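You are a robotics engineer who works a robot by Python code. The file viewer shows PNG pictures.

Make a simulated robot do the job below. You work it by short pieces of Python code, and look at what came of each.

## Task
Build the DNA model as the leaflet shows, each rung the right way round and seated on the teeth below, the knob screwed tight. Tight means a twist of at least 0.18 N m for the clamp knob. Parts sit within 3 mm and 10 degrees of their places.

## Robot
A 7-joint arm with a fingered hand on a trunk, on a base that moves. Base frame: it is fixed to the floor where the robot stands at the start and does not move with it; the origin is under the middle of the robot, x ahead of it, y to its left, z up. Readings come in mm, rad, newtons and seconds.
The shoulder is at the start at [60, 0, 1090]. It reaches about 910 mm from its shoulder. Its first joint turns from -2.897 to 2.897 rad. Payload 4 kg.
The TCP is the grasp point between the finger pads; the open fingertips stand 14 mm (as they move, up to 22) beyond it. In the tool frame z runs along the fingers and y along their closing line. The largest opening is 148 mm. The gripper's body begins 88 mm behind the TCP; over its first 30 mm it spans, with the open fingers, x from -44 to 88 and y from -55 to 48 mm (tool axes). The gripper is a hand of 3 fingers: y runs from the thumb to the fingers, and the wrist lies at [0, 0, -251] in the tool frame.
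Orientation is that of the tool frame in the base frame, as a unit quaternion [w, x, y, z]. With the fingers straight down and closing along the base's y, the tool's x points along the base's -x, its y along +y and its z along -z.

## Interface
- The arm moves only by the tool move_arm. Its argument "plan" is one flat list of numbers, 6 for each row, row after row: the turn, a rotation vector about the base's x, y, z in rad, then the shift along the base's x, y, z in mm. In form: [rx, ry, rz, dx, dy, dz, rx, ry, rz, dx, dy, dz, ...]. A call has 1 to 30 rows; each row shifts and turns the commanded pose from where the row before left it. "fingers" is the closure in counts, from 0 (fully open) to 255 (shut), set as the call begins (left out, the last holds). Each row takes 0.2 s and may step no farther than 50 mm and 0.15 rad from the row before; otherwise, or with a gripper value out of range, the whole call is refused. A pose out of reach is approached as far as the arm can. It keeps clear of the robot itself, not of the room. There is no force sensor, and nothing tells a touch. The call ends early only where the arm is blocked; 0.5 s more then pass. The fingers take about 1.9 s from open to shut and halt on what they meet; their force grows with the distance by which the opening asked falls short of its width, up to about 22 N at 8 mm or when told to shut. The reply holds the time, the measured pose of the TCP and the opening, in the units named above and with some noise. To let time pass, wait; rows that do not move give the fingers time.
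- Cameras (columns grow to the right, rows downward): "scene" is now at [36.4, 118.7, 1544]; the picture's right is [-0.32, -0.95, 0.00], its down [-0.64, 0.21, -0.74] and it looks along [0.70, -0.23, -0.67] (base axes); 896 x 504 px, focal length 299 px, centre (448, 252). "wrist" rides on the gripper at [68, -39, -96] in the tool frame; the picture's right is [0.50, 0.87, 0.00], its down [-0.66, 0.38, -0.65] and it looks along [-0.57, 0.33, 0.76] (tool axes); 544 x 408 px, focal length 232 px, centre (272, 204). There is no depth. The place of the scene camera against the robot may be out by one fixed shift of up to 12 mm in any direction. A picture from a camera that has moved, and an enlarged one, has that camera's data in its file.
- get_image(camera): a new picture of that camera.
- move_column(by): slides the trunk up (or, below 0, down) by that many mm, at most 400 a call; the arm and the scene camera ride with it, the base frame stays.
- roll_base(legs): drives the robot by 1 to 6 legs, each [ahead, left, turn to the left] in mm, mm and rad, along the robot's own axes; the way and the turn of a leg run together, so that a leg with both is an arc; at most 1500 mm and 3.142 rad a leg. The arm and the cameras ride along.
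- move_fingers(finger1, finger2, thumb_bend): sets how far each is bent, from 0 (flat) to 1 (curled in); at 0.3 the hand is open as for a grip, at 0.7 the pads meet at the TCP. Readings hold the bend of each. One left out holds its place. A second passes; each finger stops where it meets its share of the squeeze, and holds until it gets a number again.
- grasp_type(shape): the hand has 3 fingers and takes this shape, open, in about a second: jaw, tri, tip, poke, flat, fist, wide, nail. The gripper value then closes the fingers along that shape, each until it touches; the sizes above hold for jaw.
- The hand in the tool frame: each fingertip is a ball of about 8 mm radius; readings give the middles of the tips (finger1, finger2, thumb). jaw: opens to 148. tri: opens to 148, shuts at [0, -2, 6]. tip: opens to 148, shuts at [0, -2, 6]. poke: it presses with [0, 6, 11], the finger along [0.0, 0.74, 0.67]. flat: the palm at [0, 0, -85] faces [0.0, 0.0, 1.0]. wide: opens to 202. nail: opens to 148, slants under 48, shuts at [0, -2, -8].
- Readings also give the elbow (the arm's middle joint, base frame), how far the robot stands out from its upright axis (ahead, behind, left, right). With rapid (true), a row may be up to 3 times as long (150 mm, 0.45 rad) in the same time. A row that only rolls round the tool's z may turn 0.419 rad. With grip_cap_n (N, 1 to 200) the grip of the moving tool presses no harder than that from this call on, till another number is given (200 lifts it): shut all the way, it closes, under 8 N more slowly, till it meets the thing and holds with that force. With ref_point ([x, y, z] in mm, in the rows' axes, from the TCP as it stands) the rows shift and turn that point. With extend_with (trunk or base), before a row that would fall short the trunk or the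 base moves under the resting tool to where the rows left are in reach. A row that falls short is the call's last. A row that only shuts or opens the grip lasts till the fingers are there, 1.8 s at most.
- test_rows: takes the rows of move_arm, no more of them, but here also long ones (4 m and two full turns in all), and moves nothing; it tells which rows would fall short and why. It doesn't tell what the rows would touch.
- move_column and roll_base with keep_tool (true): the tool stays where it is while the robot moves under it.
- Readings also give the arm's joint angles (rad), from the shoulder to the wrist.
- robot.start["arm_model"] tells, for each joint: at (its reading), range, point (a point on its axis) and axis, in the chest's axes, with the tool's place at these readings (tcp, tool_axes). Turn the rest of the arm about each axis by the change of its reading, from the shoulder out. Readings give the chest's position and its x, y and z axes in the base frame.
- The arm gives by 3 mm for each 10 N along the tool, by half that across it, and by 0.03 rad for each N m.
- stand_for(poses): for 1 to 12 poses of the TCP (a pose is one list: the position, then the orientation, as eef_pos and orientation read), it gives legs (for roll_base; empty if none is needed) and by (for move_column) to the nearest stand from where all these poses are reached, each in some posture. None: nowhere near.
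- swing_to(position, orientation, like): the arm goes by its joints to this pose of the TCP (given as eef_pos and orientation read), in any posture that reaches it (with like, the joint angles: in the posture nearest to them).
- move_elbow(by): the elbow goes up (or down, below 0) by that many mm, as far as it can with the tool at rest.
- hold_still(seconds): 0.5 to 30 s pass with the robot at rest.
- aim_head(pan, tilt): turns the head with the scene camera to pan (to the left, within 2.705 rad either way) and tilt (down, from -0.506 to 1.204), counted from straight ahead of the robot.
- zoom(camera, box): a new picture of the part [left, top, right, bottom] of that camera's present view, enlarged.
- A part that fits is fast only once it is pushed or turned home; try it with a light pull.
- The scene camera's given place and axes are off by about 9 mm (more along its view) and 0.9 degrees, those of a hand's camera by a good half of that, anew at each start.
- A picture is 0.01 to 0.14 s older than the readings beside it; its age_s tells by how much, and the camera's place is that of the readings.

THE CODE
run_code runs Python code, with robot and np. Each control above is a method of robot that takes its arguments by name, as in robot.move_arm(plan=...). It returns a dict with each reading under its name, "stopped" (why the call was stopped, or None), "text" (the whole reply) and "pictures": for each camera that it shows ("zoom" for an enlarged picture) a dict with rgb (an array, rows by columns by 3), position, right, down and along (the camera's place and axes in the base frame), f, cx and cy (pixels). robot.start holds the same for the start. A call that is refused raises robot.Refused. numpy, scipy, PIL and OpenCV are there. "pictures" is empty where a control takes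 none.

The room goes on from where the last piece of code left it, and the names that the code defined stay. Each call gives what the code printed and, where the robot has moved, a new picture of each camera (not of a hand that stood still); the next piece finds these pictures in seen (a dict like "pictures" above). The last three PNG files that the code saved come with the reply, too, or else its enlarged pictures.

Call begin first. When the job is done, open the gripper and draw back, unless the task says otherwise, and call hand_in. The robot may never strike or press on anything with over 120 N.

Request:
begin()

```text
The code runs in /workdir/runs/start0.
t: 0.0
eef_pos: [197.8, -254.2, 1017.7]
orientation: [0.0, 0.001, 1.0, 0.0]
opening: 148.1
shape: jaw
bend: [0.3, 0.3, 0.3]
fingertips: [[71.1, 40.8, 6.6], [-71.3, 41.5, 6.0], [-0.3, -81.7, 5.7]]
joint angles: [-0.084, -0.19, -1.063, 2.283, -0.204, 0.962, -2.423]
elbow: [16.9, -37.7, 1420.7]
trunk travel left (down, up): [-525.0, 65.0]
robot x, y, heading: [2.8, 2.3, -0.003]
stands out: [282.0, 285.0, 316.0, 346.0]
chest position: [0.2, -0.2, 1090.1]
chest axes: [[1.0, 0.0, 0.0], [0.0, 1.0, 0.0], [0.0, 0.0, 1.0]]
head pan, tilt: [-0.323, 0.74]
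at 0 s; pictures: scene, wrist
```

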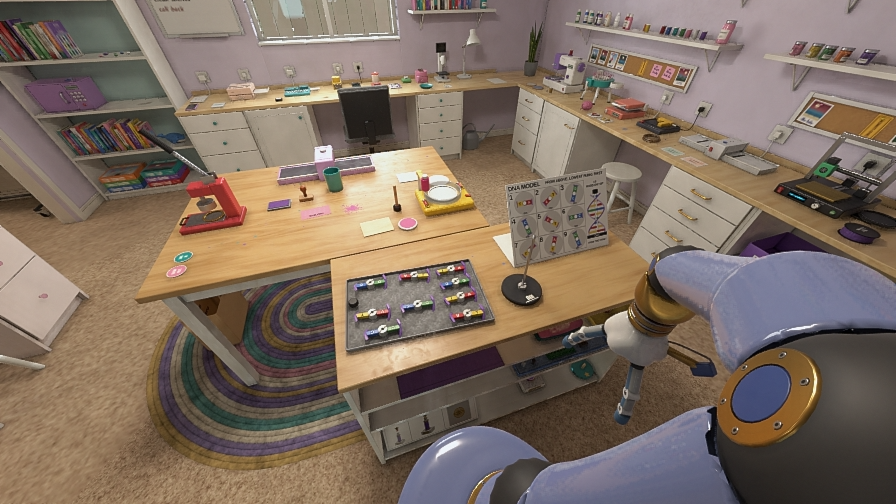

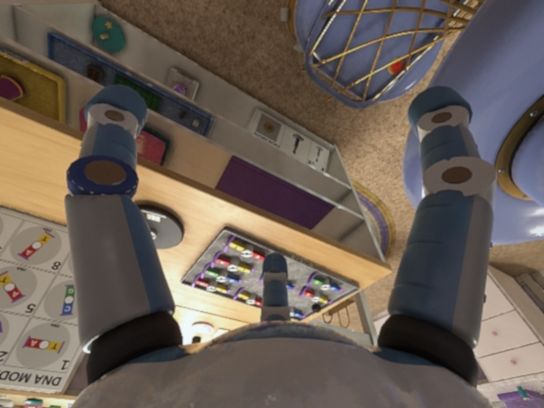

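```python
from PIL import Image
import json
def save(p,name):
    Image.fromarray(p['rgb']).save(name)
print(robot.start.keys())
print(robot.start['arm_model'])
z=robot.zoom(camera='scene',box=[490,160,630,275]); p=z['pictures']['zoom']; save(p,'leaf.png'); print({k:v for k,v in p.items() if k!='rgb'}, p['rgb'].shape)
z=robot.zoom(camera='scene',box=[335,250,505,360]); save(z['pictures']['zoom'],'tray.png')
z=robot.zoom(camera='scene',box=[470,220,580,320]); save(z['pictures']['zoom'],'stand.png')
```

```text
dict_keys(['stopped', 'text', 't', 'eef_pos', 'orientation', 'opening', 'shape', 'bend', 'fingertips', 'joint angles', 'elbow', 'trunk travel left (down, up)', 'robot x, y, heading', 'stands out', 'chest position', 'chest axes', 'head pan, tilt', 'pictures', 'arm_model'])
{'at': [-0.08465, -0.19111, -1.06203, 2.28307, -0.20351, 0.9622, -2.42287], 'range': [[-2.86234, 2.86234], [-1.46608, 2.05949], [-2.56563, 2.56563], [0.03491, 2.56563], [-2.86234, 2.86234], [-2.00713, 2.00713], [-3.00197, 3.00197]], 'point': [[60.0, 0.0, -161.7], [60.0, 0.0, 0.2], [40.9, -1.6, 99.3], [16.5, -35.7, 334.0], [80.3, -119.9, 304.2], [199.0, -255.7, 178.5], [199.0, -255.7, 108.5]], 'axis': [[0.0, 0.0, -1.0], [-0.0845, 0.9964, 0.0], [-0.1892, -0.0161, 0.9818], [0.8132, 0.5578, 0.1658], [0.5401, -0.6175, -0.5717], [0.7527, 0.6584, 0.0], [0.0, 0.0001, -1.0]], 'slides': [False, False, False, False, False, False, False], 'tcp': [199.0, -255.7, -72.2], 'tool_axes': [[-1.0, 0.0001, 0.0], [0.0001, 1.0, 0.0001], [0.0, 0.0001, -1.0]]}
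{'position': array([  36.4,  118.7, 1544. ]), 'right': array([-0.3171, -0.9484,  0.    ]), 'down': array([-0.6392,  0.2137, -0.7388]), 'along': array([ 0.7006, -0.2343, -0.674 ]), 'f': 1308.8, 'cx': -42.9, 'cy': 403.2, 'age_s': 0.031} (504, 896, 3)
at 0 s; pictures: leaf.png, tray.png, stand.png
```

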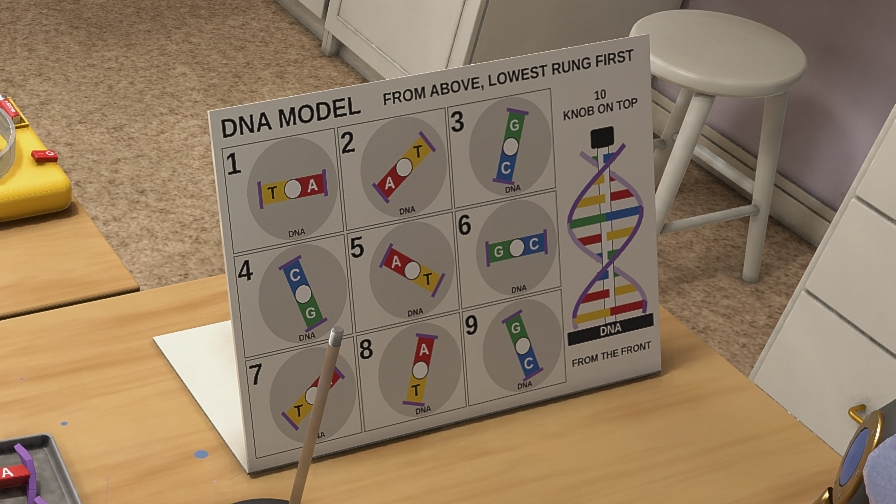

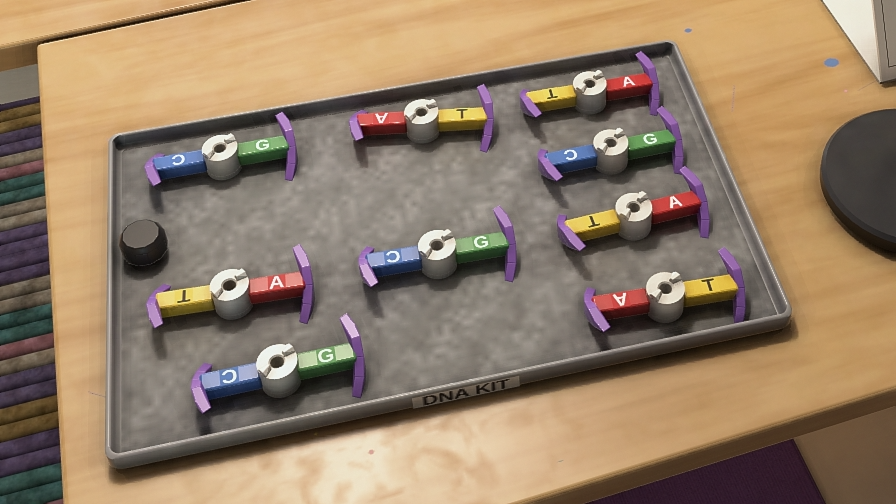

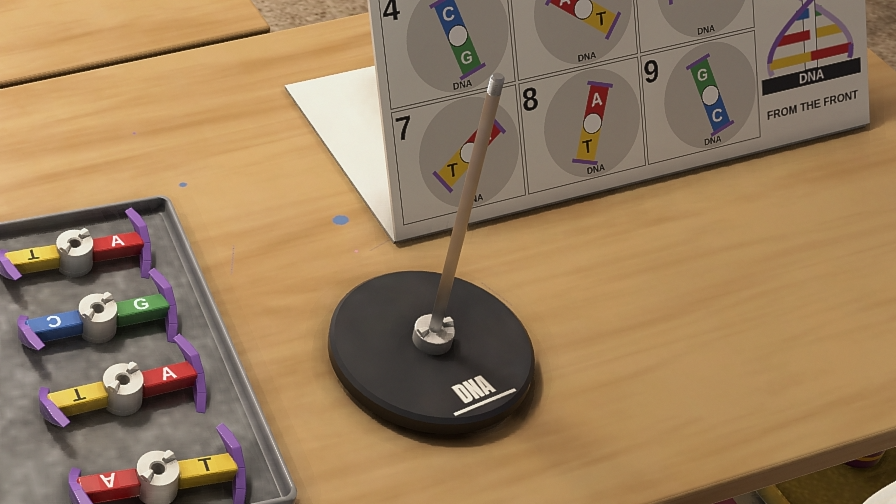

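```python
z=robot.zoom(camera='scene',box=[500,172,615,268]); save(z['pictures']['zoom'],'leaf.png')
z=robot.zoom(camera='scene',box=[345,290,410,345]); save(z['pictures']['zoom'],'tray.png')
z=robot.zoom(camera='scene',box=[495,265,550,310]); p=z['pictures']['zoom']; save(z['pictures']['zoom'],'stand.png'); print({k:v for k,v in p.items() if k!='rgb'})
```

```text
{'position': array([  36.4,  118.7, 1544. ]), 'right': array([-0.3171, -0.9484,  0.    ]), 'down': array([-0.6392,  0.2137, -0.7388]), 'along': array([ 0.7006, -0.2343, -0.674 ]), 'f': 3344.6, 'cx': -386.4, 'cy': -145.6, 'age_s': 0.031}
at 0 s; pictures: leaf.png, tray.png, stand.png
```

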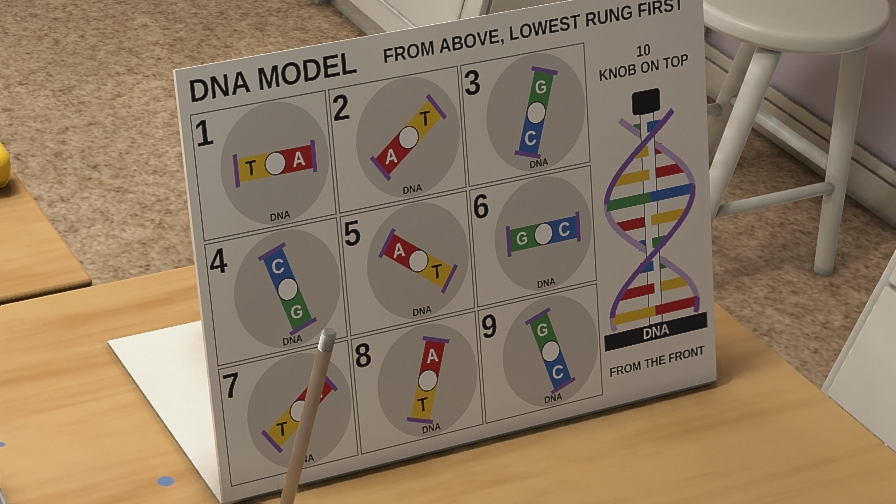

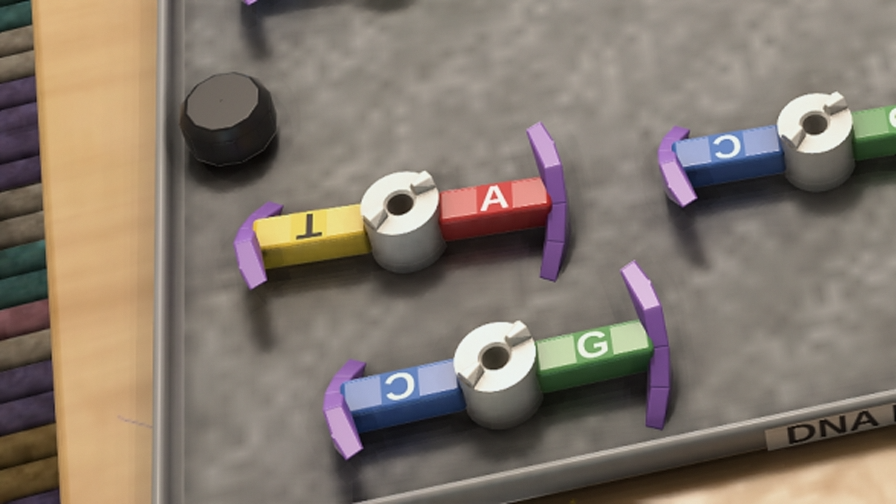

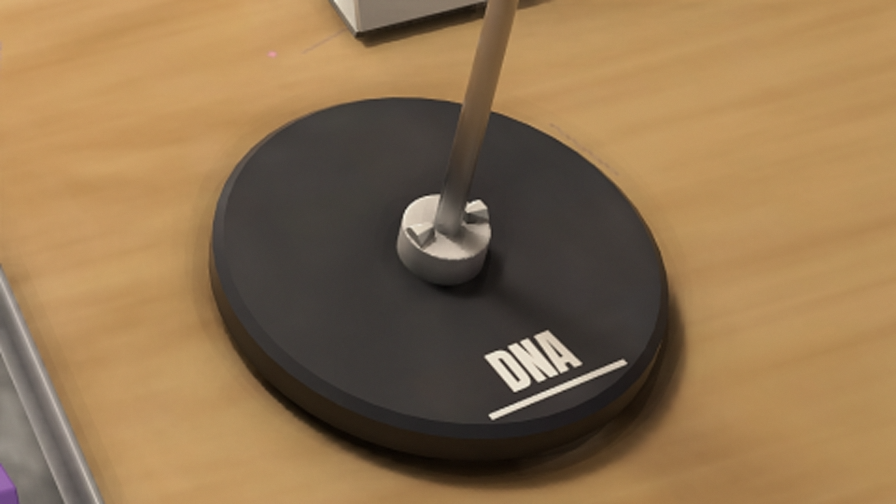

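```python
import numpy as np, cv2
from scipy.spatial.transform import Rotation as Rot
from scipy.optimize import least_squares
np.set_printoptions(precision=3,suppress=True,linewidth=160)
def ray(p,u,v):
    d=np.array(p['along'])+np.array(p['right'])*(u-p['cx'])/p['f']+np.array(p['down'])*(v-p['cy'])/p['f']
    return np.array(p['position'],float), d/np.linalg.norm(d)
def tri(rays):
    A=np.zeros((3,3));b=np.zeros(3)
    for o,d in rays:
        M=np.eye(3)-np.outer(d,d);A+=M;b+=M@o
    x=np.linalg.solve(A,b)
    return x,[round(float(np.linalg.norm((np.eye(3)-np.outer(d,d))@(x-o))),2) for o,d in rays]
def onz(p,u,v,z):
    o,d=ray(p,u,v); return o+d*(z-o[2])/d[2]
def proj(p,X):
    X=np.asarray(X,float)-np.array(p['position'])
    zz=X@np.array(p['along'])
    return np.stack([p['cx']+p['f']*(X@np.array(p['right']))/zz, p['cy']+p['f']*(X@np.array(p['down']))/zz],-1)
S=robot.start['pictures']['scene'];W=robot.start['pictures']['wrist']
for a,b in [((347,351),(359,288)),((495,320),(226,227)),((472,260),(183,282)),((339,391),(391,270))]:
    print(tri([ray(S,*a),ray(W,*b)]))
print({k:v for k,v in W.items() if k!='rgb'})
```

```text
(array([555.421, 253.991, 749.26 ]), [3.23, 3.23])
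(array([ 509.696, -195.107,  753.929]), [0.52, 0.52])
(array([ 767.74 , -218.244,  767.241]), [4.89, 4.89])
(array([454.148, 286.385, 733.367]), [4.22, 4.22])
{'position': array([ 130.4, -295.1, 1112.9]), 'right': array([-0.501,  0.866, -0.001]), 'down': array([0.655, 0.38 , 0.653]), 'along': array([ 0.566,  0.327, -0.757]), 'f': 232.3, 'cx': 272.0, 'cy': 204.0, 'age_s': 0.028}
at 0 s; pictures: none, as the robot has not moved
```

```python
def q2R(q): return Rot.from_quat([q[1],q[2],q[3],q[0]]).as_matrix()
def R2q(R):
    q=Rot.from_matrix(R).as_quat(); return [float(q[3]),float(q[0]),float(q[1]),float(q[2])]
def Rz(a): return Rot.from_euler('z',a,degrees=True).as_matrix()
def Ry(a): return Rot.from_euler('y',a,degrees=True).as_matrix()
def Rx(a): return Rot.from_euler('x',a,degrees=True).as_matrix()
R0=np.diag([-1.,1,-1])
class St: pass
st=St(); st.p=np.array([199.0,-255.7,1017.9]); st.R=R0.copy(); st.last=robot.start
def rows_to(p,R,p0=None,Rs=None,step=40,astep=0.13):
    p0=st.p if p0 is None else p0; Rs=st.R if Rs is None else Rs
    dp=np.asarray(p,float)-p0; rv=Rot.from_matrix(R@Rs.T).as_rotvec()
    n=int(max(1,np.ceil(np.linalg.norm(dp)/step),np.ceil(np.linalg.norm(rv)/astep)))
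    return [list(rv/n)+list(dp/n) for i in range(n)]
def brief(r):
    return f"t={r['t']} pos={r['eef_pos']} q={r['orientation']} open={r['opening']} bend={r['bend']} j={r['joint angles']} chest={r['chest position']} stopped={r['stopped']}"
def go(p=None,R=None,step=40,astep=0.13,verbose=True,**kw):
    p=st.p.copy() if p is None else np.asarray(p,float); R=st.R if R is None else R
    rows=rows_to(p,R,step=step,astep=astep)
    for i in range(0,len(rows),30):
        r=robot.move_arm(plan=[float(x) for row in rows[i:i+30] for x in row],**kw)
        st.last=r
        if r['stopped']:
            print('STOPPED',r['text']); st.p=np.array(r['eef_pos'],float); st.R=q2R(r['orientation']); return r
    st.p=p.copy(); st.R=R.copy()
    e=np.array(r['eef_pos'])-p; ea=np.degrees(Rot.from_matrix(q2R(r['orientation'])@R.T).as_rotvec())
    if verbose: print('err',e,'ang',ea,'j',r['joint angles'],'open',r['opening'],'chest z',r['chest position'][2])
    return r
def test(p,R):
    rows=rows_to(p,R,step=200,astep=0.5)
    return robot.test_rows(plan=[float(x) for row in rows for x in row])['text']
print(test([600,0,1017],R0))
poses=[]
for P in [(600,-345,1050),(600,-345,790),(580,200,760),(750,200,760),(750,-180,760),(560,-150,760)]:
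    poses.append(list(P)+R2q(R0))
print(robot.stand_for(poses=poses)['text'])
print(onz(S,521,285,765), onz(S,353,302,755), onz(S,516,266,740), onz(S,609,245,740), onz(S,339,391,740), onz(S,600,308,740))
```

```text
every row is in reach
fingertips at the last pose, as now bent (base frame): [[529.0, 41.0, 1011.0], [671.0, 41.0, 1011.0], [600.0, -82.0, 1011.0]]
legs: [[225.0, 0.0, 0.0]]
by: 0.0
[ 605.907 -337.518  765.   ] [723.27  220.791 755.   ] [ 715.346 -380.804  740.   ] [ 703.187 -800.376  740.   ] [446.175 285.658 740.   ] [ 451.291 -551.169  740.   ]
at 0 s; pictures: scene, wrist
```

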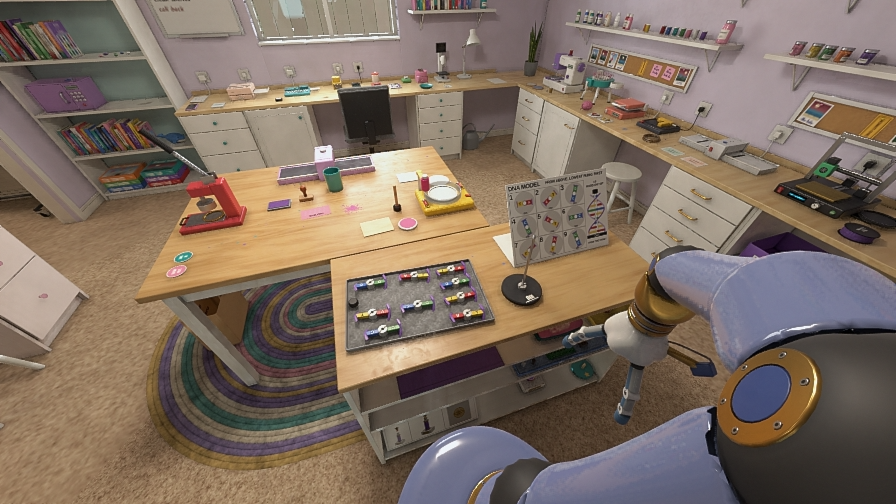

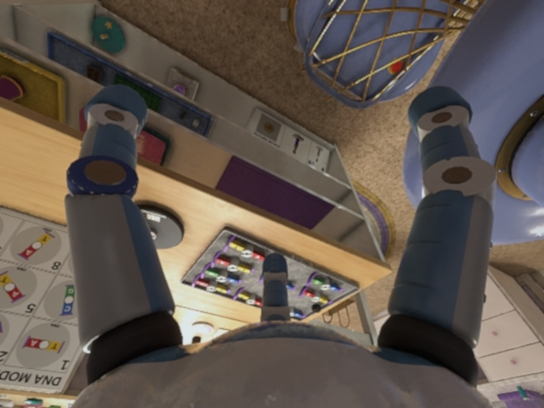

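```python
AM=robot.start['arm_model']
q0=np.array(AM['at']);PT=np.array(AM['point']);AX=np.array(AM['axis']);AX/=np.linalg.norm(AX,axis=1)[:,None]
RNG=np.array(AM['range'])
def fk(q,pts=False):
    R=np.eye(3);t=np.zeros(3);P=[]
    for i in range(7):
        P.append(R@PT[i]+t)
        Ri=Rot.from_rotvec(AX[i]*(q[i]-q0[i])).as_matrix()
        t=t+R@(PT[i]-Ri@PT[i]);R=R@Ri
    p=R@np.array(AM['tcp'])+t;Rt=R@np.array(AM['tool_axes']).T
    return (p,Rt,np.array(P)) if pts else (p,Rt)
print(fk(np.zeros(7),True))
for P in [(600,-345,1050),(600,-345,790),(580,200,760),(750,200,760),(750,-180,760),(560,-150,760),(720,220,760)]:
    print(P,test(P,R0))
```

```text
(array([ 60.121,  -0.004, 910.775]), array([[-0., -1.,  0.],
       [ 1., -0.,  0.],
       [-0.,  0.,  1.]]), array([[  60.   ,    0.   , -161.7  ],
       [  60.   ,    0.   ,    0.2  ],
       [  60.006,    0.02 ,  101.137],
       [  96.587,    0.069,  336.73 ],
       [  60.038,    0.045,  440.23 ],
       [  60.069,   -0.018,  660.075],
       [  60.075,   -0.018,  730.075]]))
(600, -345, 1050) would fall short: row 3 (row 3: the arm is stretched; short by 11.0 mm and 0.0 rad; the last pose is in reach with the trunk moved by 50.0 mm; with extend_with the robot looks for a place from which the rows are in reach)
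fingertips at the last pose, as now bent (base frame): [[529.0, -304.0, 1044.0], [671.0, -304.0, 1044.0], [600.0, -427.0, 1044.0]]
(600, -345, 790) every row is in reach
fingertips at the last pose, as now bent (base frame): [[529.0, -304.0, 784.0], [671.0, -304.0, 784.0], [600.0, -427.0, 784.0]]
(580, 200, 760) every row is in reach
fingertips at the last pose, as now bent (base frame): [[509.0, 241.0, 754.0], [651.0, 241.0, 754.0], [580.0, 118.0, 754.0]]
(750, 200, 760) would fall short: row 4 (row 4: the arm is stretched; short by 67.0 mm and 0.0 rad; no clear posture reaches the last pose from here; it does with the base 200.0 mm ahead and 0.0 to the left; it does with the tool turned by [0.0, -0.524, 0.0] rad about the base axes; with extend_with the robot looks for a place from which the rows are in reach)
fingertips at the last pose, as now bent (base frame): [[679.0, 241.0, 754.0], [821.0, 241.0, 754.0], [750.0, 118.0, 754.0]]
(750, -180, 760) would fall short: row 4 (row 4: the arm is stretched; short by 61.0 mm and 0.0 rad; no clear posture reaches the last pose from here; it does with the base 200.0 mm ahead and 0.0 to the left; it does with the tool turned by [0.0, -0.524, 0.0] rad about the base axes; with extend_with the robot looks for a place from which the rows are in reach)
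fingertips at the last pose, as now bent (base frame): [[679.0, -139.0, 754.0], [821.0, -139.0, 754.0], [750.0, -262.0, 754.0]]
(560, -150, 760) every row is in reach
fingertips at the last pose, as now bent (base frame): [[489.0, -109.0, 754.0], [631.0, -109.0, 754.0], [560.0, -232.0, 754.0]]
(720, 220, 760) would fall short: row 4 (row 4: the arm is stretched; short by 40.0 mm and 0.0 rad; no clear posture reaches the last pose from here; it does with the base 100.0 mm ahead and 0.0 to the left; it does with the tool turned by [0.367, -0.367, 0.0] rad about the base axes; with extend_with the robot looks for a place from which the rows are in reach)
fingertips at the last pose, as now bent (base frame): [[649.0, 261.0, 754.0], [791.0, 261.0, 754.0], [720.0, 138.0, 754.0]]
at 0 s; pictures: scene, wrist
```

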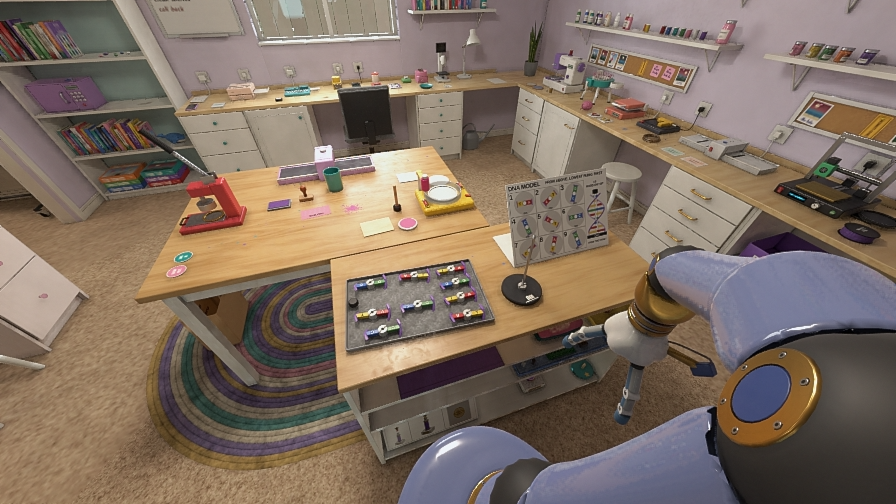

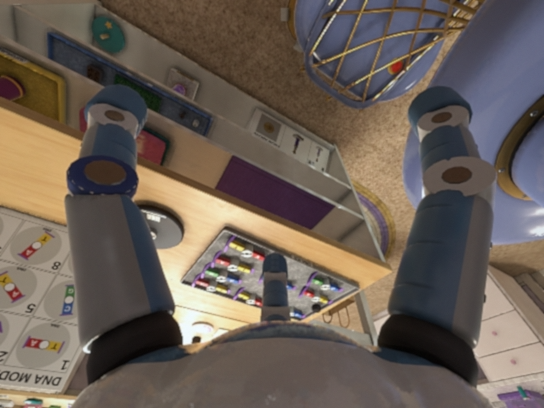

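```python
views=[]
def zoomat(cam,u,v,w,h=None,name=None):
    W_,H_=(896,504) if cam=='scene' else (544,408)
    h=w*H_/W_ if h is None else h
    l=min(max(0,u-w/2),W_-w); t=min(max(0,v-h/2),H_-h)
    p=robot.zoom(camera=cam,box=[float(l),float(t),float(l+w),float(t+h)])['pictures']['zoom']
    if name: save(p,name)
    return p
A_stand=zoomat('scene',525,270,150); A_tray=zoomat('scene',420,305,200)
r=robot.roll_base(legs=[[120,-30,0]]); print(r['text'])
st.p=np.array(r['eef_pos'],float); st.R=q2R(r['orientation'])
```

```text
t: 1.3
eef_pos: [321.5, -286.0, 1017.3]
orientation: [-0.001, 0.001, 1.0, 0.0]
opening: 148.1
shape: jaw
bend: [0.3, 0.3, 0.3]
fingertips: [[71.1, 40.8, 6.6], [-71.3, 41.5, 6.0], [-0.3, -81.7, 5.7]]
joint angles: [-0.086, -0.19, -1.063, 2.283, -0.202, 0.963, -2.423]
elbow: [137.0, -64.6, 1423.8]
trunk travel left (down, up): [-525.0, 65.0]
robot x, y, heading: [122.1, -30.8, -0.004]
stands out: [283.0, 322.0, 315.0, 347.0]
chest position: [123.9, -29.5, 1089.6]
chest axes: [[1.0, 0.0, -0.0016], [0.0, 1.0, 0.0005], [0.0016, -0.0005, 1.0]]
head pan, tilt: [-0.323, 0.74]
at 1 s; pictures: scene, wrist, 019_zoom.png, 020_zoom.png
```

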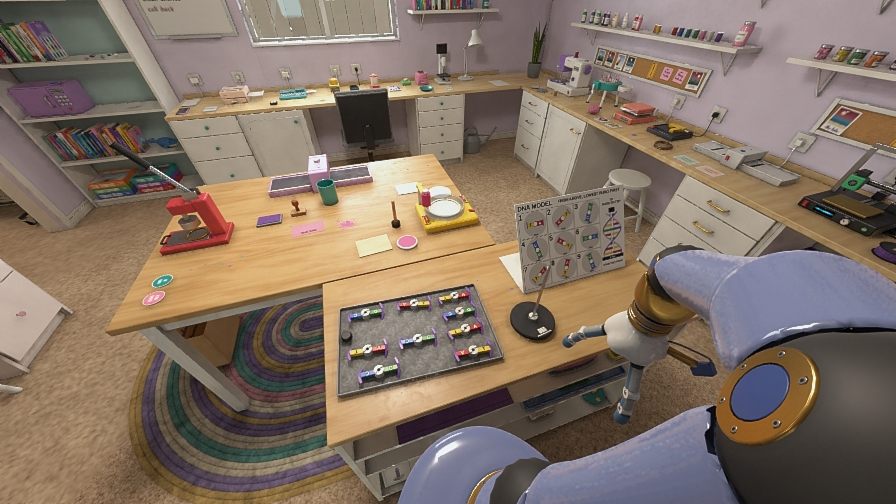

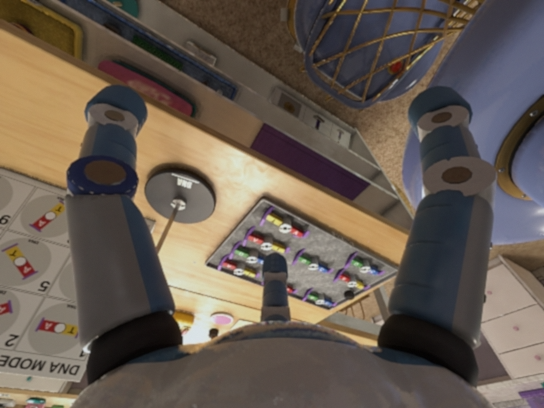

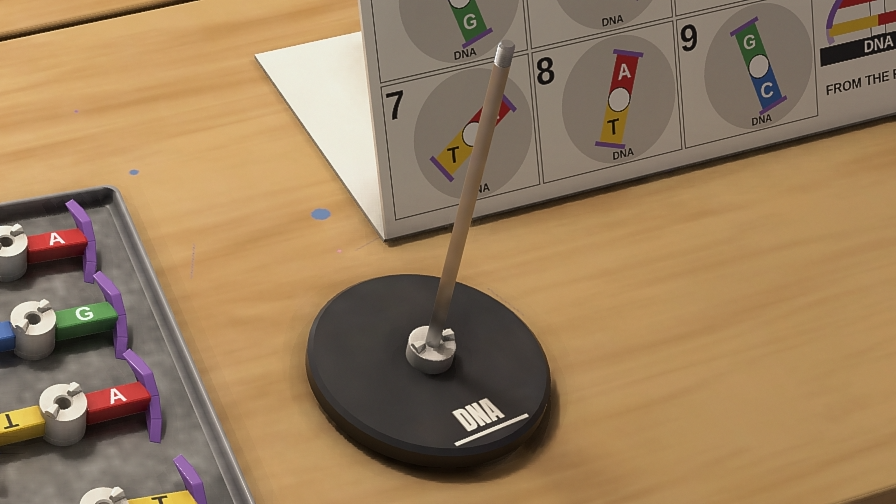

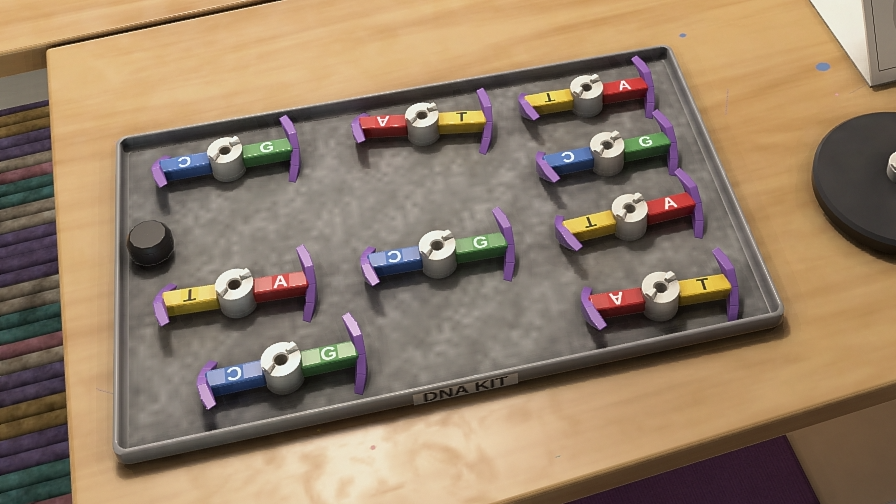

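```python
B_stand=zoomat('scene',538,295,150); B_tray=zoomat('scene',420,340,210)
go([450,-30,1017],R0)
r=go([620,0,900],R0)
print(r['text'])
save(B_stand,'a.png')
```

```text
err [-1.1 -0.6  1. ] ang [ 0.     0.    -0.115] j [-0.319, -0.161, -0.29, 2.347, -0.056, 0.949, -1.504] open 148.1 chest z 1089.5
err [-0.3 -0.2  2.6] ang [0.    0.115 0.   ] j [-0.255, 0.515, -0.23, 1.899, 0.166, 0.75, -1.639] open 148.1 chest z 1089.5
t: 5.6
eef_pos: [619.7, -0.2, 902.6]
orientation: [-0.001, 0.0, 1.0, 0.0]
opening: 148.1
shape: jaw
bend: [0.3, 0.3, 0.3]
fingertips: [[71.1, 40.8, 6.6], [-71.3, 41.5, 6.0], [-0.3, -81.7, 5.7]]
joint angles: [-0.255, 0.515, -0.23, 1.899, 0.166, 0.75, -1.639]
elbow: [370.8, 11.3, 1366.4]
joints allow a turn about the tool's z of: [5.411, -2.443]
trunk travel left (down, up): [-525.0, 65.0]
robot x, y, heading: [121.7, -30.7, -0.004]
stands out: [580.0, 323.0, 316.0, 294.0]
chest position: [121.3, -31.0, 1089.5]
chest axes: [[1.0, 0.0, 0.0003], [0.0, 1.0, 0.0], [-0.0003, 0.0, 1.0]]
head pan, tilt: [-0.323, 0.74]
at 6 s; pictures: scene, wrist, a.png
```

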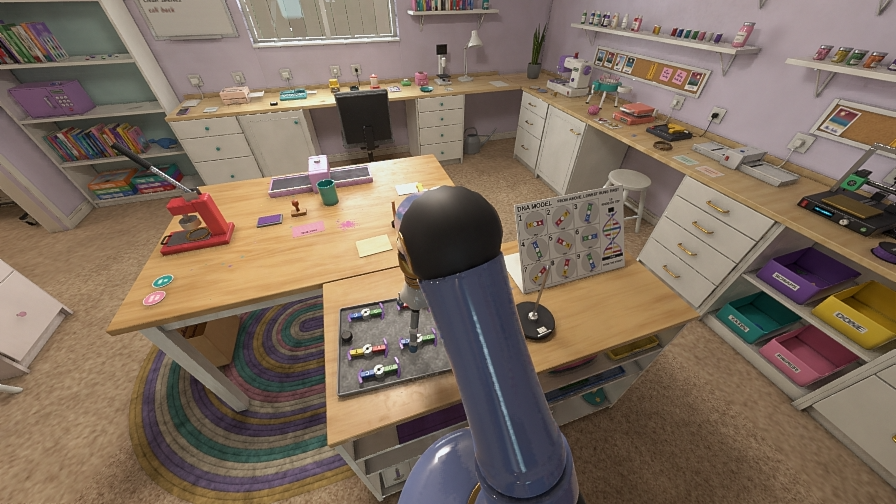

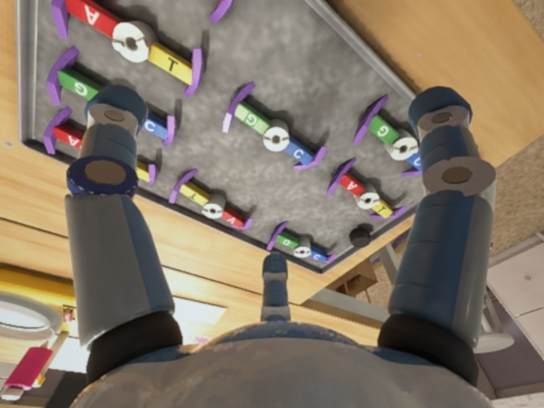

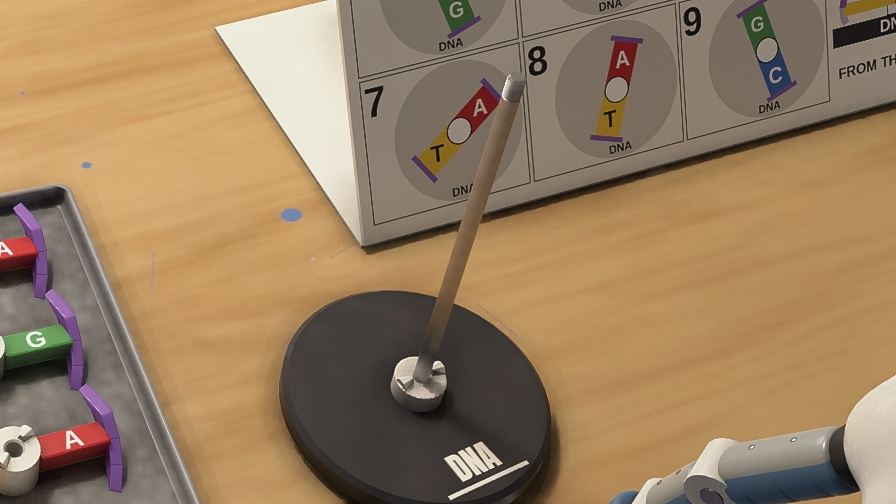

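```python
rs=[robot.get_image(camera='wrist') for i in range(10)]
for r in rs:
    p=r['pictures']['wrist']
    print(r.get('t'),r.get('eef_pos'),r.get('orientation'),p['position'],p['along'],p['right'],p['f'])
print(rs[0]['text'])
p=zoomat('wrist',275,140,130,name='a.png'); print(p['rgb'].shape,{k:v for k,v in p.items() if k!='rgb'})
p=zoomat('wrist',130,45,180,name='b.png')
```

```text
None None None [550.4 -40.3 998.2] [ 0.563  0.326 -0.759] [-0.5    0.866  0.001] 232.3
None None None [550.4 -40.3 998.2] [ 0.563  0.326 -0.759] [-0.5    0.866  0.001] 232.3
None None None [550.4 -40.3 998.2] [ 0.563  0.326 -0.759] [-0.5    0.866  0.001] 232.3
None None None [550.4 -40.3 998.2] [ 0.563  0.326 -0.759] [-0.5    0.866  0.001] 232.3
None None None [550.4 -40.3 998.2] [ 0.563  0.326 -0.759] [-0.5    0.866  0.001] 232.3
None None None [550.4 -40.3 998.2] [ 0.563  0.326 -0.759] [-0.5    0.866  0.001] 232.3
None None None [550.4 -40.3 998.2] [ 0.563  0.326 -0.759] [-0.5    0.866  0.001] 232.3
None None None [550.4 -40.3 998.2] [ 0.563  0.326 -0.759] [-0.5    0.866  0.001] 232.3
None None None [550.4 -40.3 998.2] [ 0.563  0.326 -0.759] [-0.5    0.866  0.001] 232.3
None None None [550.4 -40.3 998.2] [ 0.563  0.326 -0.759] [-0.5    0.866  0.001] 232.3
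taken
(408, 544, 3) {'position': array([550.4, -40.3, 998.2]), 'right': array([-0.5  ,  0.866,  0.001]), 'down': array([0.658, 0.379, 0.651]), 'along': array([ 0.563,  0.326, -0.759]), 'f': 971.0, 'cx': 259.5, 'cy': 471.5, 'age_s': 0.04}
at 6 s; pictures: a.png, b.png
```

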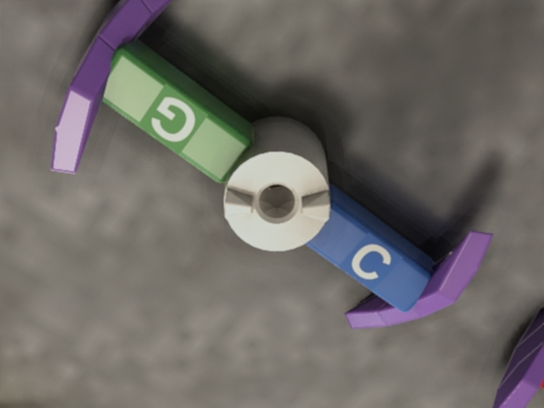

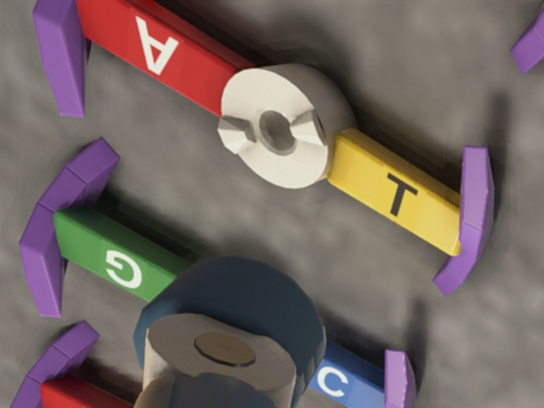

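```python
L=[]
for i in range(10):
    r=robot.hold_still(seconds=0.5); p=robot.get_image(camera='wrist')['pictures']['wrist']
    R=q2R(r['orientation'])
    print(r['eef_pos'],r['orientation'],r['joint angles'],p['position'],p['along'], R.T@(p['position']-np.array(r['eef_pos'])))
    L.append(r['eef_pos'])
print(np.mean(L,0),np.std(L,0))
```

```text
[619.7, -0.1, 902.4] [0.0, 0.0, 1.0, 0.001] [-0.255, 0.511, -0.23, 1.902, 0.166, 0.745, -1.641] [550.5 -39.8 997.9] [ 0.567  0.327 -0.756] [ 69.2   -39.509 -95.579]
[619.7, -0.1, 902.5] [0.0, 0.0, 1.0, 0.001] [-0.255, 0.511, -0.23, 1.902, 0.166, 0.745, -1.641] [550.5 -39.8 998. ] [ 0.567  0.327 -0.756] [ 69.2   -39.509 -95.579]
[619.7, -0.1, 902.5] [0.0, 0.0, 1.0, 0.001] [-0.255, 0.511, -0.23, 1.902, 0.166, 0.745, -1.641] [550.5 -39.8 998. ] [ 0.567  0.327 -0.756] [ 69.2   -39.509 -95.579]
[619.7, -0.1, 902.5] [0.0, 0.0, 1.0, 0.001] [-0.255, 0.511, -0.23, 1.902, 0.166, 0.745, -1.641] [550.5 -39.8 998. ] [ 0.567  0.327 -0.756] [ 69.2   -39.509 -95.579]
[619.7, -0.1, 902.5] [0.0, 0.0, 1.0, 0.001] [-0.255, 0.511, -0.23, 1.902, 0.166, 0.745, -1.641] [550.5 -39.8 998. ] [ 0.567  0.327 -0.756] [ 69.2   -39.509 -95.579]
[619.7, -0.1, 902.5] [0.0, 0.0, 1.0, 0.001] [-0.255, 0.511, -0.23, 1.902, 0.166, 0.745, -1.641] [550.5 -39.8 998. ] [ 0.567  0.327 -0.756] [ 69.2   -39.509 -95.579]
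[619.7, -0.2, 902.5] [0.0, 0.0, 1.0, 0.001] [-0.255, 0.511, -0.23, 1.902, 0.166, 0.745, -1.641] [550.5 -39.8 998. ] [ 0.567  0.327 -0.756] [ 69.2   -39.409 -95.579]
[619.7, -0.2, 902.5] [0.0, 0.0, 1.0, 0.001] [-0.255, 0.511, -0.23, 1.902, 0.166, 0.745, -1.641] [550.5 -39.8 998. ] [ 0.567  0.327 -0.756] [ 69.2   -39.409 -95.579]
[619.7, -0.1, 902.5] [0.0, 0.0, 1.0, 0.001] [-0.255, 0.511, -0.23, 1.902, 0.166, 0.745, -1.641] [550.5 -39.8 998. ] [ 0.567  0.327 -0.756] [ 69.2   -39.509 -95.579]
[619.7, -0.1, 902.5] [0.0, 0.0, 1.0, 0.001] [-0.255, 0.511, -0.23, 1.902, 0.166, 0.745, -1.641] [550.5 -39.8 998. ] [ 0.567  0.327 -0.756] [ 69.2   -39.509 -95.579]
[619.7   -0.12 902.49] [0.   0.04 0.03]
at 11 s; pictures: scene, wrist
```

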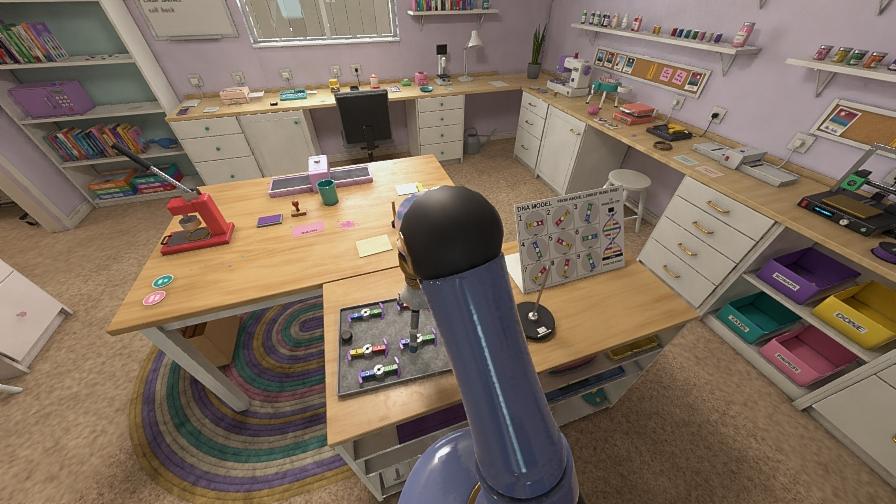

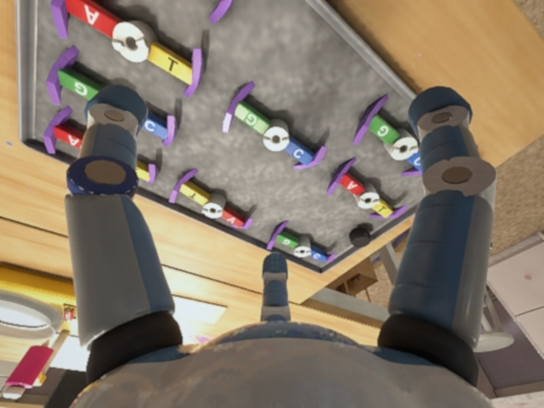

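```python
def mosaic(cam='wrist',n=3):
    W_,H_=(896,504) if cam=='scene' else (544,408)
    big=np.zeros((H_*n,W_*n,3),np.uint8)
    for i in range(n):
        for j in range(n):
            p=robot.zoom(camera=cam,box=[W_*j/n,H_*i/n,W_*(j+1)/n,H_*(i+1)/n])['pictures']['zoom']
            big[i*H_:(i+1)*H_,j*W_:(j+1)*W_]=p['rgb']
            if i==0 and j==0: p0=dict(p)
            chk=(p['cx']+j*W_-p0['cx'],p['cy']+i*H_-p0['cy'],p['f']-p0['f'])
            if max(map(abs,chk))>0.3: print('mosaic mismatch',i,j,chk)
    p0['rgb']=big
    return p0
def settle(t=0.6):
    r=robot.hold_still(seconds=t); st.last=r; return r
def snap(n=2):
    r=settle(); p=mosaic('wrist',n)
    p['eef']=np.array(r['eef_pos'],float); p['R']=q2R(r['orientation']); p['cmd']=(st.p.copy(),st.R.copy()); p['q']=np.array(r['joint angles']); p['r']={k:v for k,v in r.items() if k!='pictures'}
    return p
cal=[snap()]
print(cal[0]['f'],cal[0]['cx'],cal[0]['cy'])
for P,yaw,tx,ty in [((620,60,880),0,0,0),((680,-20,850),0,0,0),((620,0,880),45,0,0),((620,20,880),90,0,0),((600,40,860),125,0,0),((640,0,930),60,0,-20),((620,0,880),-45,0,0),((620,20,880),-90,0,0),((600,40,870),-135,0,0),((600,30,880),-180,0,0),((620,30,920),-130,15,0),((600,0,900),-60,-15,-15),((600,0,900),0,0,0)]:
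    R=Rx(tx)@Ry(ty)@Rz(yaw)@R0
    t=test(P,R)
    if not t.startswith('every'): print(P,yaw,t); continue
    go(P,R); cal.append(snap())
save(cal[4],'a.png')
```

```text
464.6 544.0 408.0
err [-0.5 -1.2  1.7] ang [0. 0. 0.] j [-0.389, 0.571, -0.234, 1.874, 0.187, 0.719, -1.52] open 148.1 chest z 1088.1
err [-1.5  1.1  0.7] ang [0.115 0.229 0.   ] j [-0.166, 0.745, -0.201, 1.66, 0.201, 0.761, -1.7] open 148.1 chest z 1088.1
err [-0.5 -2.3  1.7] ang [ 0.15  -0.062  0.028] j [-0.087, 0.545, -0.03, 1.909, 0.03, 0.688, -2.316] open 148.1 chest z 1089.4
err [-1.2 -0.1  1.5] ang [0.324 0.162 0.324] j [0.086, 0.562, 0.246, 1.901, -0.195, 0.705, -2.871] open 148.1 chest z 1089.2
err [-0.8  1.   1.8] ang [ 0.15  -0.207  0.23 ] j [0.422, 0.693, 0.744, 1.977, -0.693, 0.74, -3.014] open 148.1 chest z 1089.2
err [ 0.1 -0.7  2.4] ang [-0.075  0.028  0.198] j [0.363, 0.368, 0.508, 2.136, -0.574, 0.382, -2.033] open 148.1 chest z 1089.2
err [-0.5  0.3  0.9] ang [0.088 0.212 0.078] j [0.037, 0.55, 0.131, 1.906, -0.106, 0.693, -0.628] open 148.1 chest z 1089.2
err [-0.3  0.1  1.6] ang [ 0.081  0.081 -0.081] j [-0.161, 0.552, -0.058, 1.897, 0.051, 0.695, 0.075] open 148.1 chest z 1089.2
err [-1.6  0.   1.3] ang [0.    0.    0.178] j [-0.363, 0.545, -0.241, 1.974, 0.213, 0.644, 0.768] open 148.1 chest z 1089.2
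err [-0.5  1.   2.2] ang [-0.     0.115  0.115] j [-0.506, 0.552, -0.445, 1.972, 0.358, 0.695, 1.408] open 148.1 chest z 1089.2
err [0.5 0.5 0.8] ang [-0.208 -0.24   0.309] j [-0.08, 0.483, -0.108, 1.895, 0.431, 0.815, 0.374] open 148.1 chest z 1089.2
err [-0.3  1.2  1.9] ang [-0.025 -0.003  0.344] j [-0.51, 0.398, -0.284, 2.187, -0.517, 0.424, 0.15] open 148.1 chest z 1089.2
err [-0.1  1.1  1.5] ang [-0.115 -0.115  0.344] j [0.192, 0.48, 0.325, 1.977, -0.227, 0.714, -1.306] open 148.1 chest z 1089.2
at 44 s; pictures: scene, wrist, a.png
```

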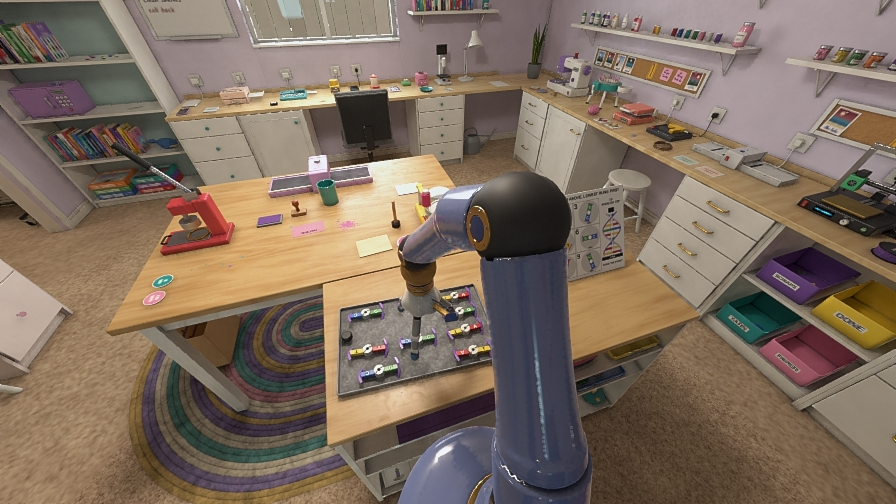

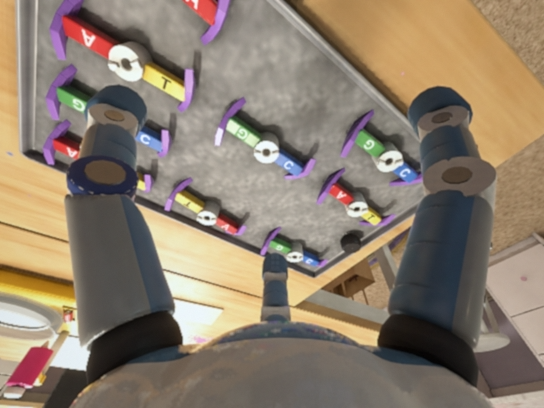

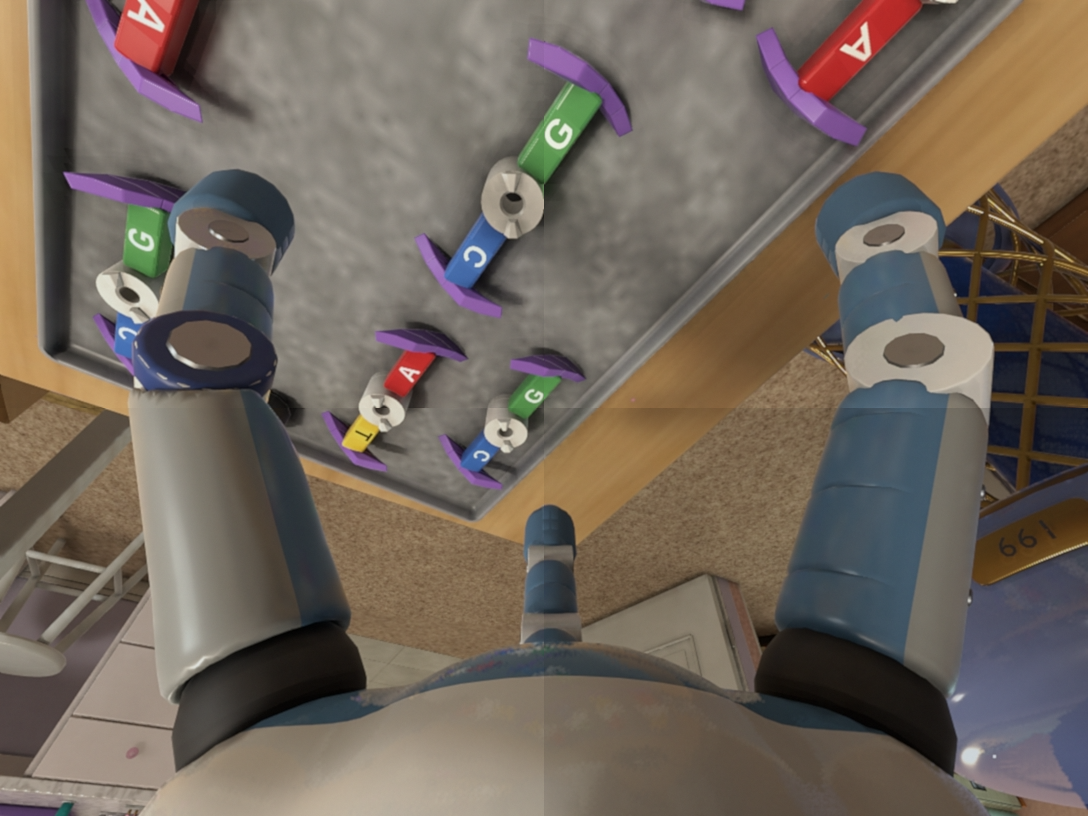

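```python
def ortho(p,z,x0,x1,y0,y1,s=0.5,interp=cv2.INTER_LINEAR,img=None):
    # picture: up = +x, right = -y
    h=int((x1-x0)/s);w=int((y1-y0)/s)
    X=x1-(np.arange(h)+0.5)*s;Y=y1-(np.arange(w)+0.5)*s
    G=np.stack(np.broadcast_arrays(X[:,None],Y[None,:],z),-1).astype(float)
    uv=proj(p,G)-0.5
    uv[((G-p['position'])@p['along'])<10]=-100
    return cv2.remap(p['rgb'] if img is None else img,uv[...,0].astype(np.float32),uv[...,1].astype(np.float32),interp)
hm=np.full((816,1088),255,np.uint8)
for poly in [[(160,165),(300,165),(300,400),(375,640),(500,630),(510,495),(590,495),(600,630),(750,630),(820,380),(810,165),(955,165),(1005,340),(975,816),(140,816),(120,380)]]:
    cv2.fillPoly(hm,[np.array(poly)],0)
box=(460,800,-260,300); s=0.5
sift=cv2.SIFT_create(contrastThreshold=0.012,nfeatures=5000)
feats=[]
for p in cal:
    o=ortho(p,745,*box,s=s); m=ortho(p,745,*box,s=s,img=hm); m=cv2.erode((m>250).astype(np.uint8)*255,np.ones((9,9)))
    k,d=sift.detectAndCompute(cv2.cvtColor(o,cv2.COLOR_RGB2GRAY),m)
    xy=np.array([[box[1]-(a.pt[1]+0.5-0.25)*s,box[3]-(a.pt[0]+0.5-0.25)*s,745] for a in k])
    feats.append((xy,proj(p,xy),d,np.array([a.size for a in k])))
print([len(f[0]) for f in feats])
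bf=cv2.BFMatcher()
pairs=[]
for i in range(len(cal)):
    for j in range(i+1,len(cal)):
        ms=bf.knnMatch(feats[i][2],feats[j][2],k=2)
        g=[(a.queryIdx,a.trainIdx) for a,b in ms if a.distance<0.7*b.distance and np.linalg.norm(feats[i][0][a.queryIdx]-feats[j][0][a.trainIdx])<30]
        for a,b in g: pairs.append((i,a,j,b))
print(len(pairs))
save({'rgb':ortho(cal[4],745,*box,s=s)},'a.png')
```

```text
[1192, 1139, 962, 1110, 1042, 832, 1129, 1142, 963, 842, 872, 1134, 930, 1258]
9787
at 44 s; pictures: a.png
```

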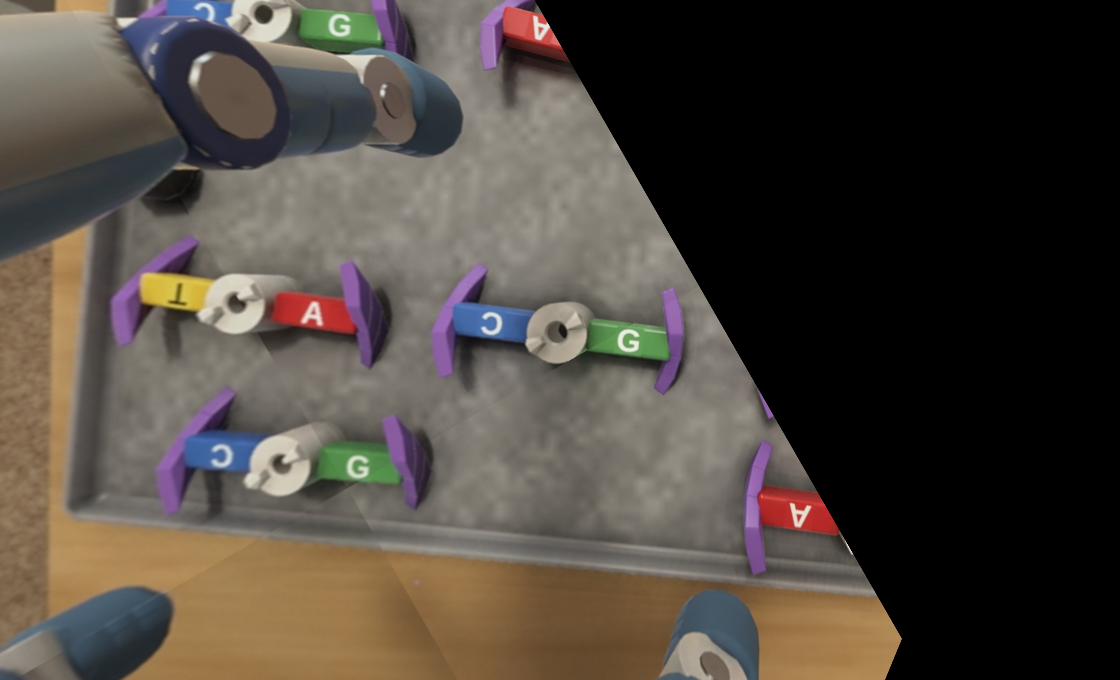

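```python
def camR(p):
    M=np.stack([p['right'],p['down'],p['along']],1).astype(float)
    U,_,Vt=np.linalg.svd(M); return U@Vt
PI=np.array(pairs)
UVa=np.array([feats[i][1][a] for i,a,j,b in pairs]);UVb=np.array([feats[j][1][b] for i,a,j,b in pairs])
Rs_=np.array([camR(p) for p in cal]);Ps_=np.array([p['position'] for p in cal]);N=len(cal)
def ba_res(x,sel,full=False,pv=True):
    dr=Rot.from_rotvec(x[:3]).as_matrix();dt=x[3:6];f=464.6*(1+x[6])
    v=x[7:].reshape(N,6)
    R=Rot.from_rotvec(v[:,:3]).as_matrix()@Rs_@dr; P=Ps_+Rs_@dt+v[:,3:]
    def rays(I,UV):
        d=np.c_[(UV-[544,408])/f,np.ones(len(UV))]; d/=np.linalg.norm(d,axis=1)[:,None]
        return P[I],np.einsum('nij,nj->ni',R[I],d)
    o1,d1=rays(PI[sel,0],UVa[sel]);o2,d2=rays(PI[sel,2],UVb[sel])
    n=np.cross(d1,d2);nn=np.linalg.norm(n,axis=1);e=((o2-o1)*n).sum(1)/nn
    t1=(np.cross(o2-o1,d2)*n).sum(1)/nn**2
    X=o1+d1*t1[:,None]
    if full: return e,X,nn
    return np.r_[e/t1*250/0.3,(v[:,:3]/0.002).ravel()*3,(v[:,3:]/0.5).ravel()*3,x[6]/0.001]
x=np.zeros(7+6*N);sel=np.ones(len(PI),bool)
e,X,nn=ba_res(x,sel,True); print(np.median(abs(e)))
sel=(nn>0.15)&(abs(e)<6)&(abs(X[:,2]-750)<50)
for it in range(3):
    sol=least_squares(ba_res,x,args=(sel,),loss='soft_l1',x_scale=np.r_[[0.01]*3,[1]*3,0.01,np.tile([0.002]*3+[0.5]*3,N)],max_nfev=30);x=sol.x
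    e,X,nn=ba_res(x,np.ones(len(PI),bool),True); sel=(nn>0.15)&(abs(e)<[2,1,0.8][it])&(abs(X[:,2]-750)<50)
    print(sel.sum(),np.median(abs(e[sel])),np.degrees(x[:3]),x[3:7])
v=x[7:].reshape(N,6);print(np.c_[np.degrees(v[:,:3]),v[:,3:]])
h,b=np.histogram(X[sel,2],bins=np.arange(725,790,1.));print([(int(bb),int(hh)) for hh,bb in zip(h,b) if hh>5])
```

```text
2.505124102602105
7872 0.08947950581066018 [-0.449 -0.275 -0.278] [-1.56   3.458 -7.704  0.001]
7740 0.08621437931702333 [-0.451 -0.278 -0.27 ] [-1.568  3.465 -7.723  0.001]
7651 0.08380749856769826 [-0.453 -0.274 -0.272] [-1.6    3.443 -7.696  0.   ]
[[ 0.007  0.004 -0.062  0.119 -0.059 -0.245]
 [ 0.015  0.029  0.097 -0.33  -0.331 -0.191]
 [ 0.087 -0.037  0.012 -0.078  0.074  0.033]
 [-0.02  -0.087  0.01   0.425 -0.657 -0.007]
 [-0.032 -0.112  0.1    1.347  0.59   0.095]
 [-0.005  0.008  0.007 -0.165 -0.403 -0.136]
 [ 0.077  0.06   0.008 -0.801  0.42   0.318]
 [ 0.043 -0.01  -0.025 -0.059  0.447 -0.356]
 [ 0.004  0.035  0.009  0.694 -0.354 -0.935]
 [ 0.007 -0.006  0.011  0.641 -0.02  -0.498]
 [ 0.002  0.059 -0.101 -0.202  0.214  0.623]
 [-0.006 -0.012  0.024 -0.097  0.065  0.201]
 [-0.019 -0.009 -0.046  0.649  0.108  0.363]
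 [-0.061  0.049 -0.031 -0.224 -0.208  0.296]]
[(757, 23), (758, 13), (759, 42), (760, 158), (761, 2339), (762, 2952), (763, 206), (764, 69), (765, 28), (766, 13), (767, 16), (768, 17), (769, 16), (770, 20), (771, 14), (772, 22), (773, 15), (774, 22), (775, 36), (776, 40), (777, 96), (778, 773), (779, 407), (780, 35), (781, 35), (782, 41), (783, 53), (784, 45), (785, 39), (786, 45), (787, 10)]
at 44 s; pictures: none, as the robot has not moved
```

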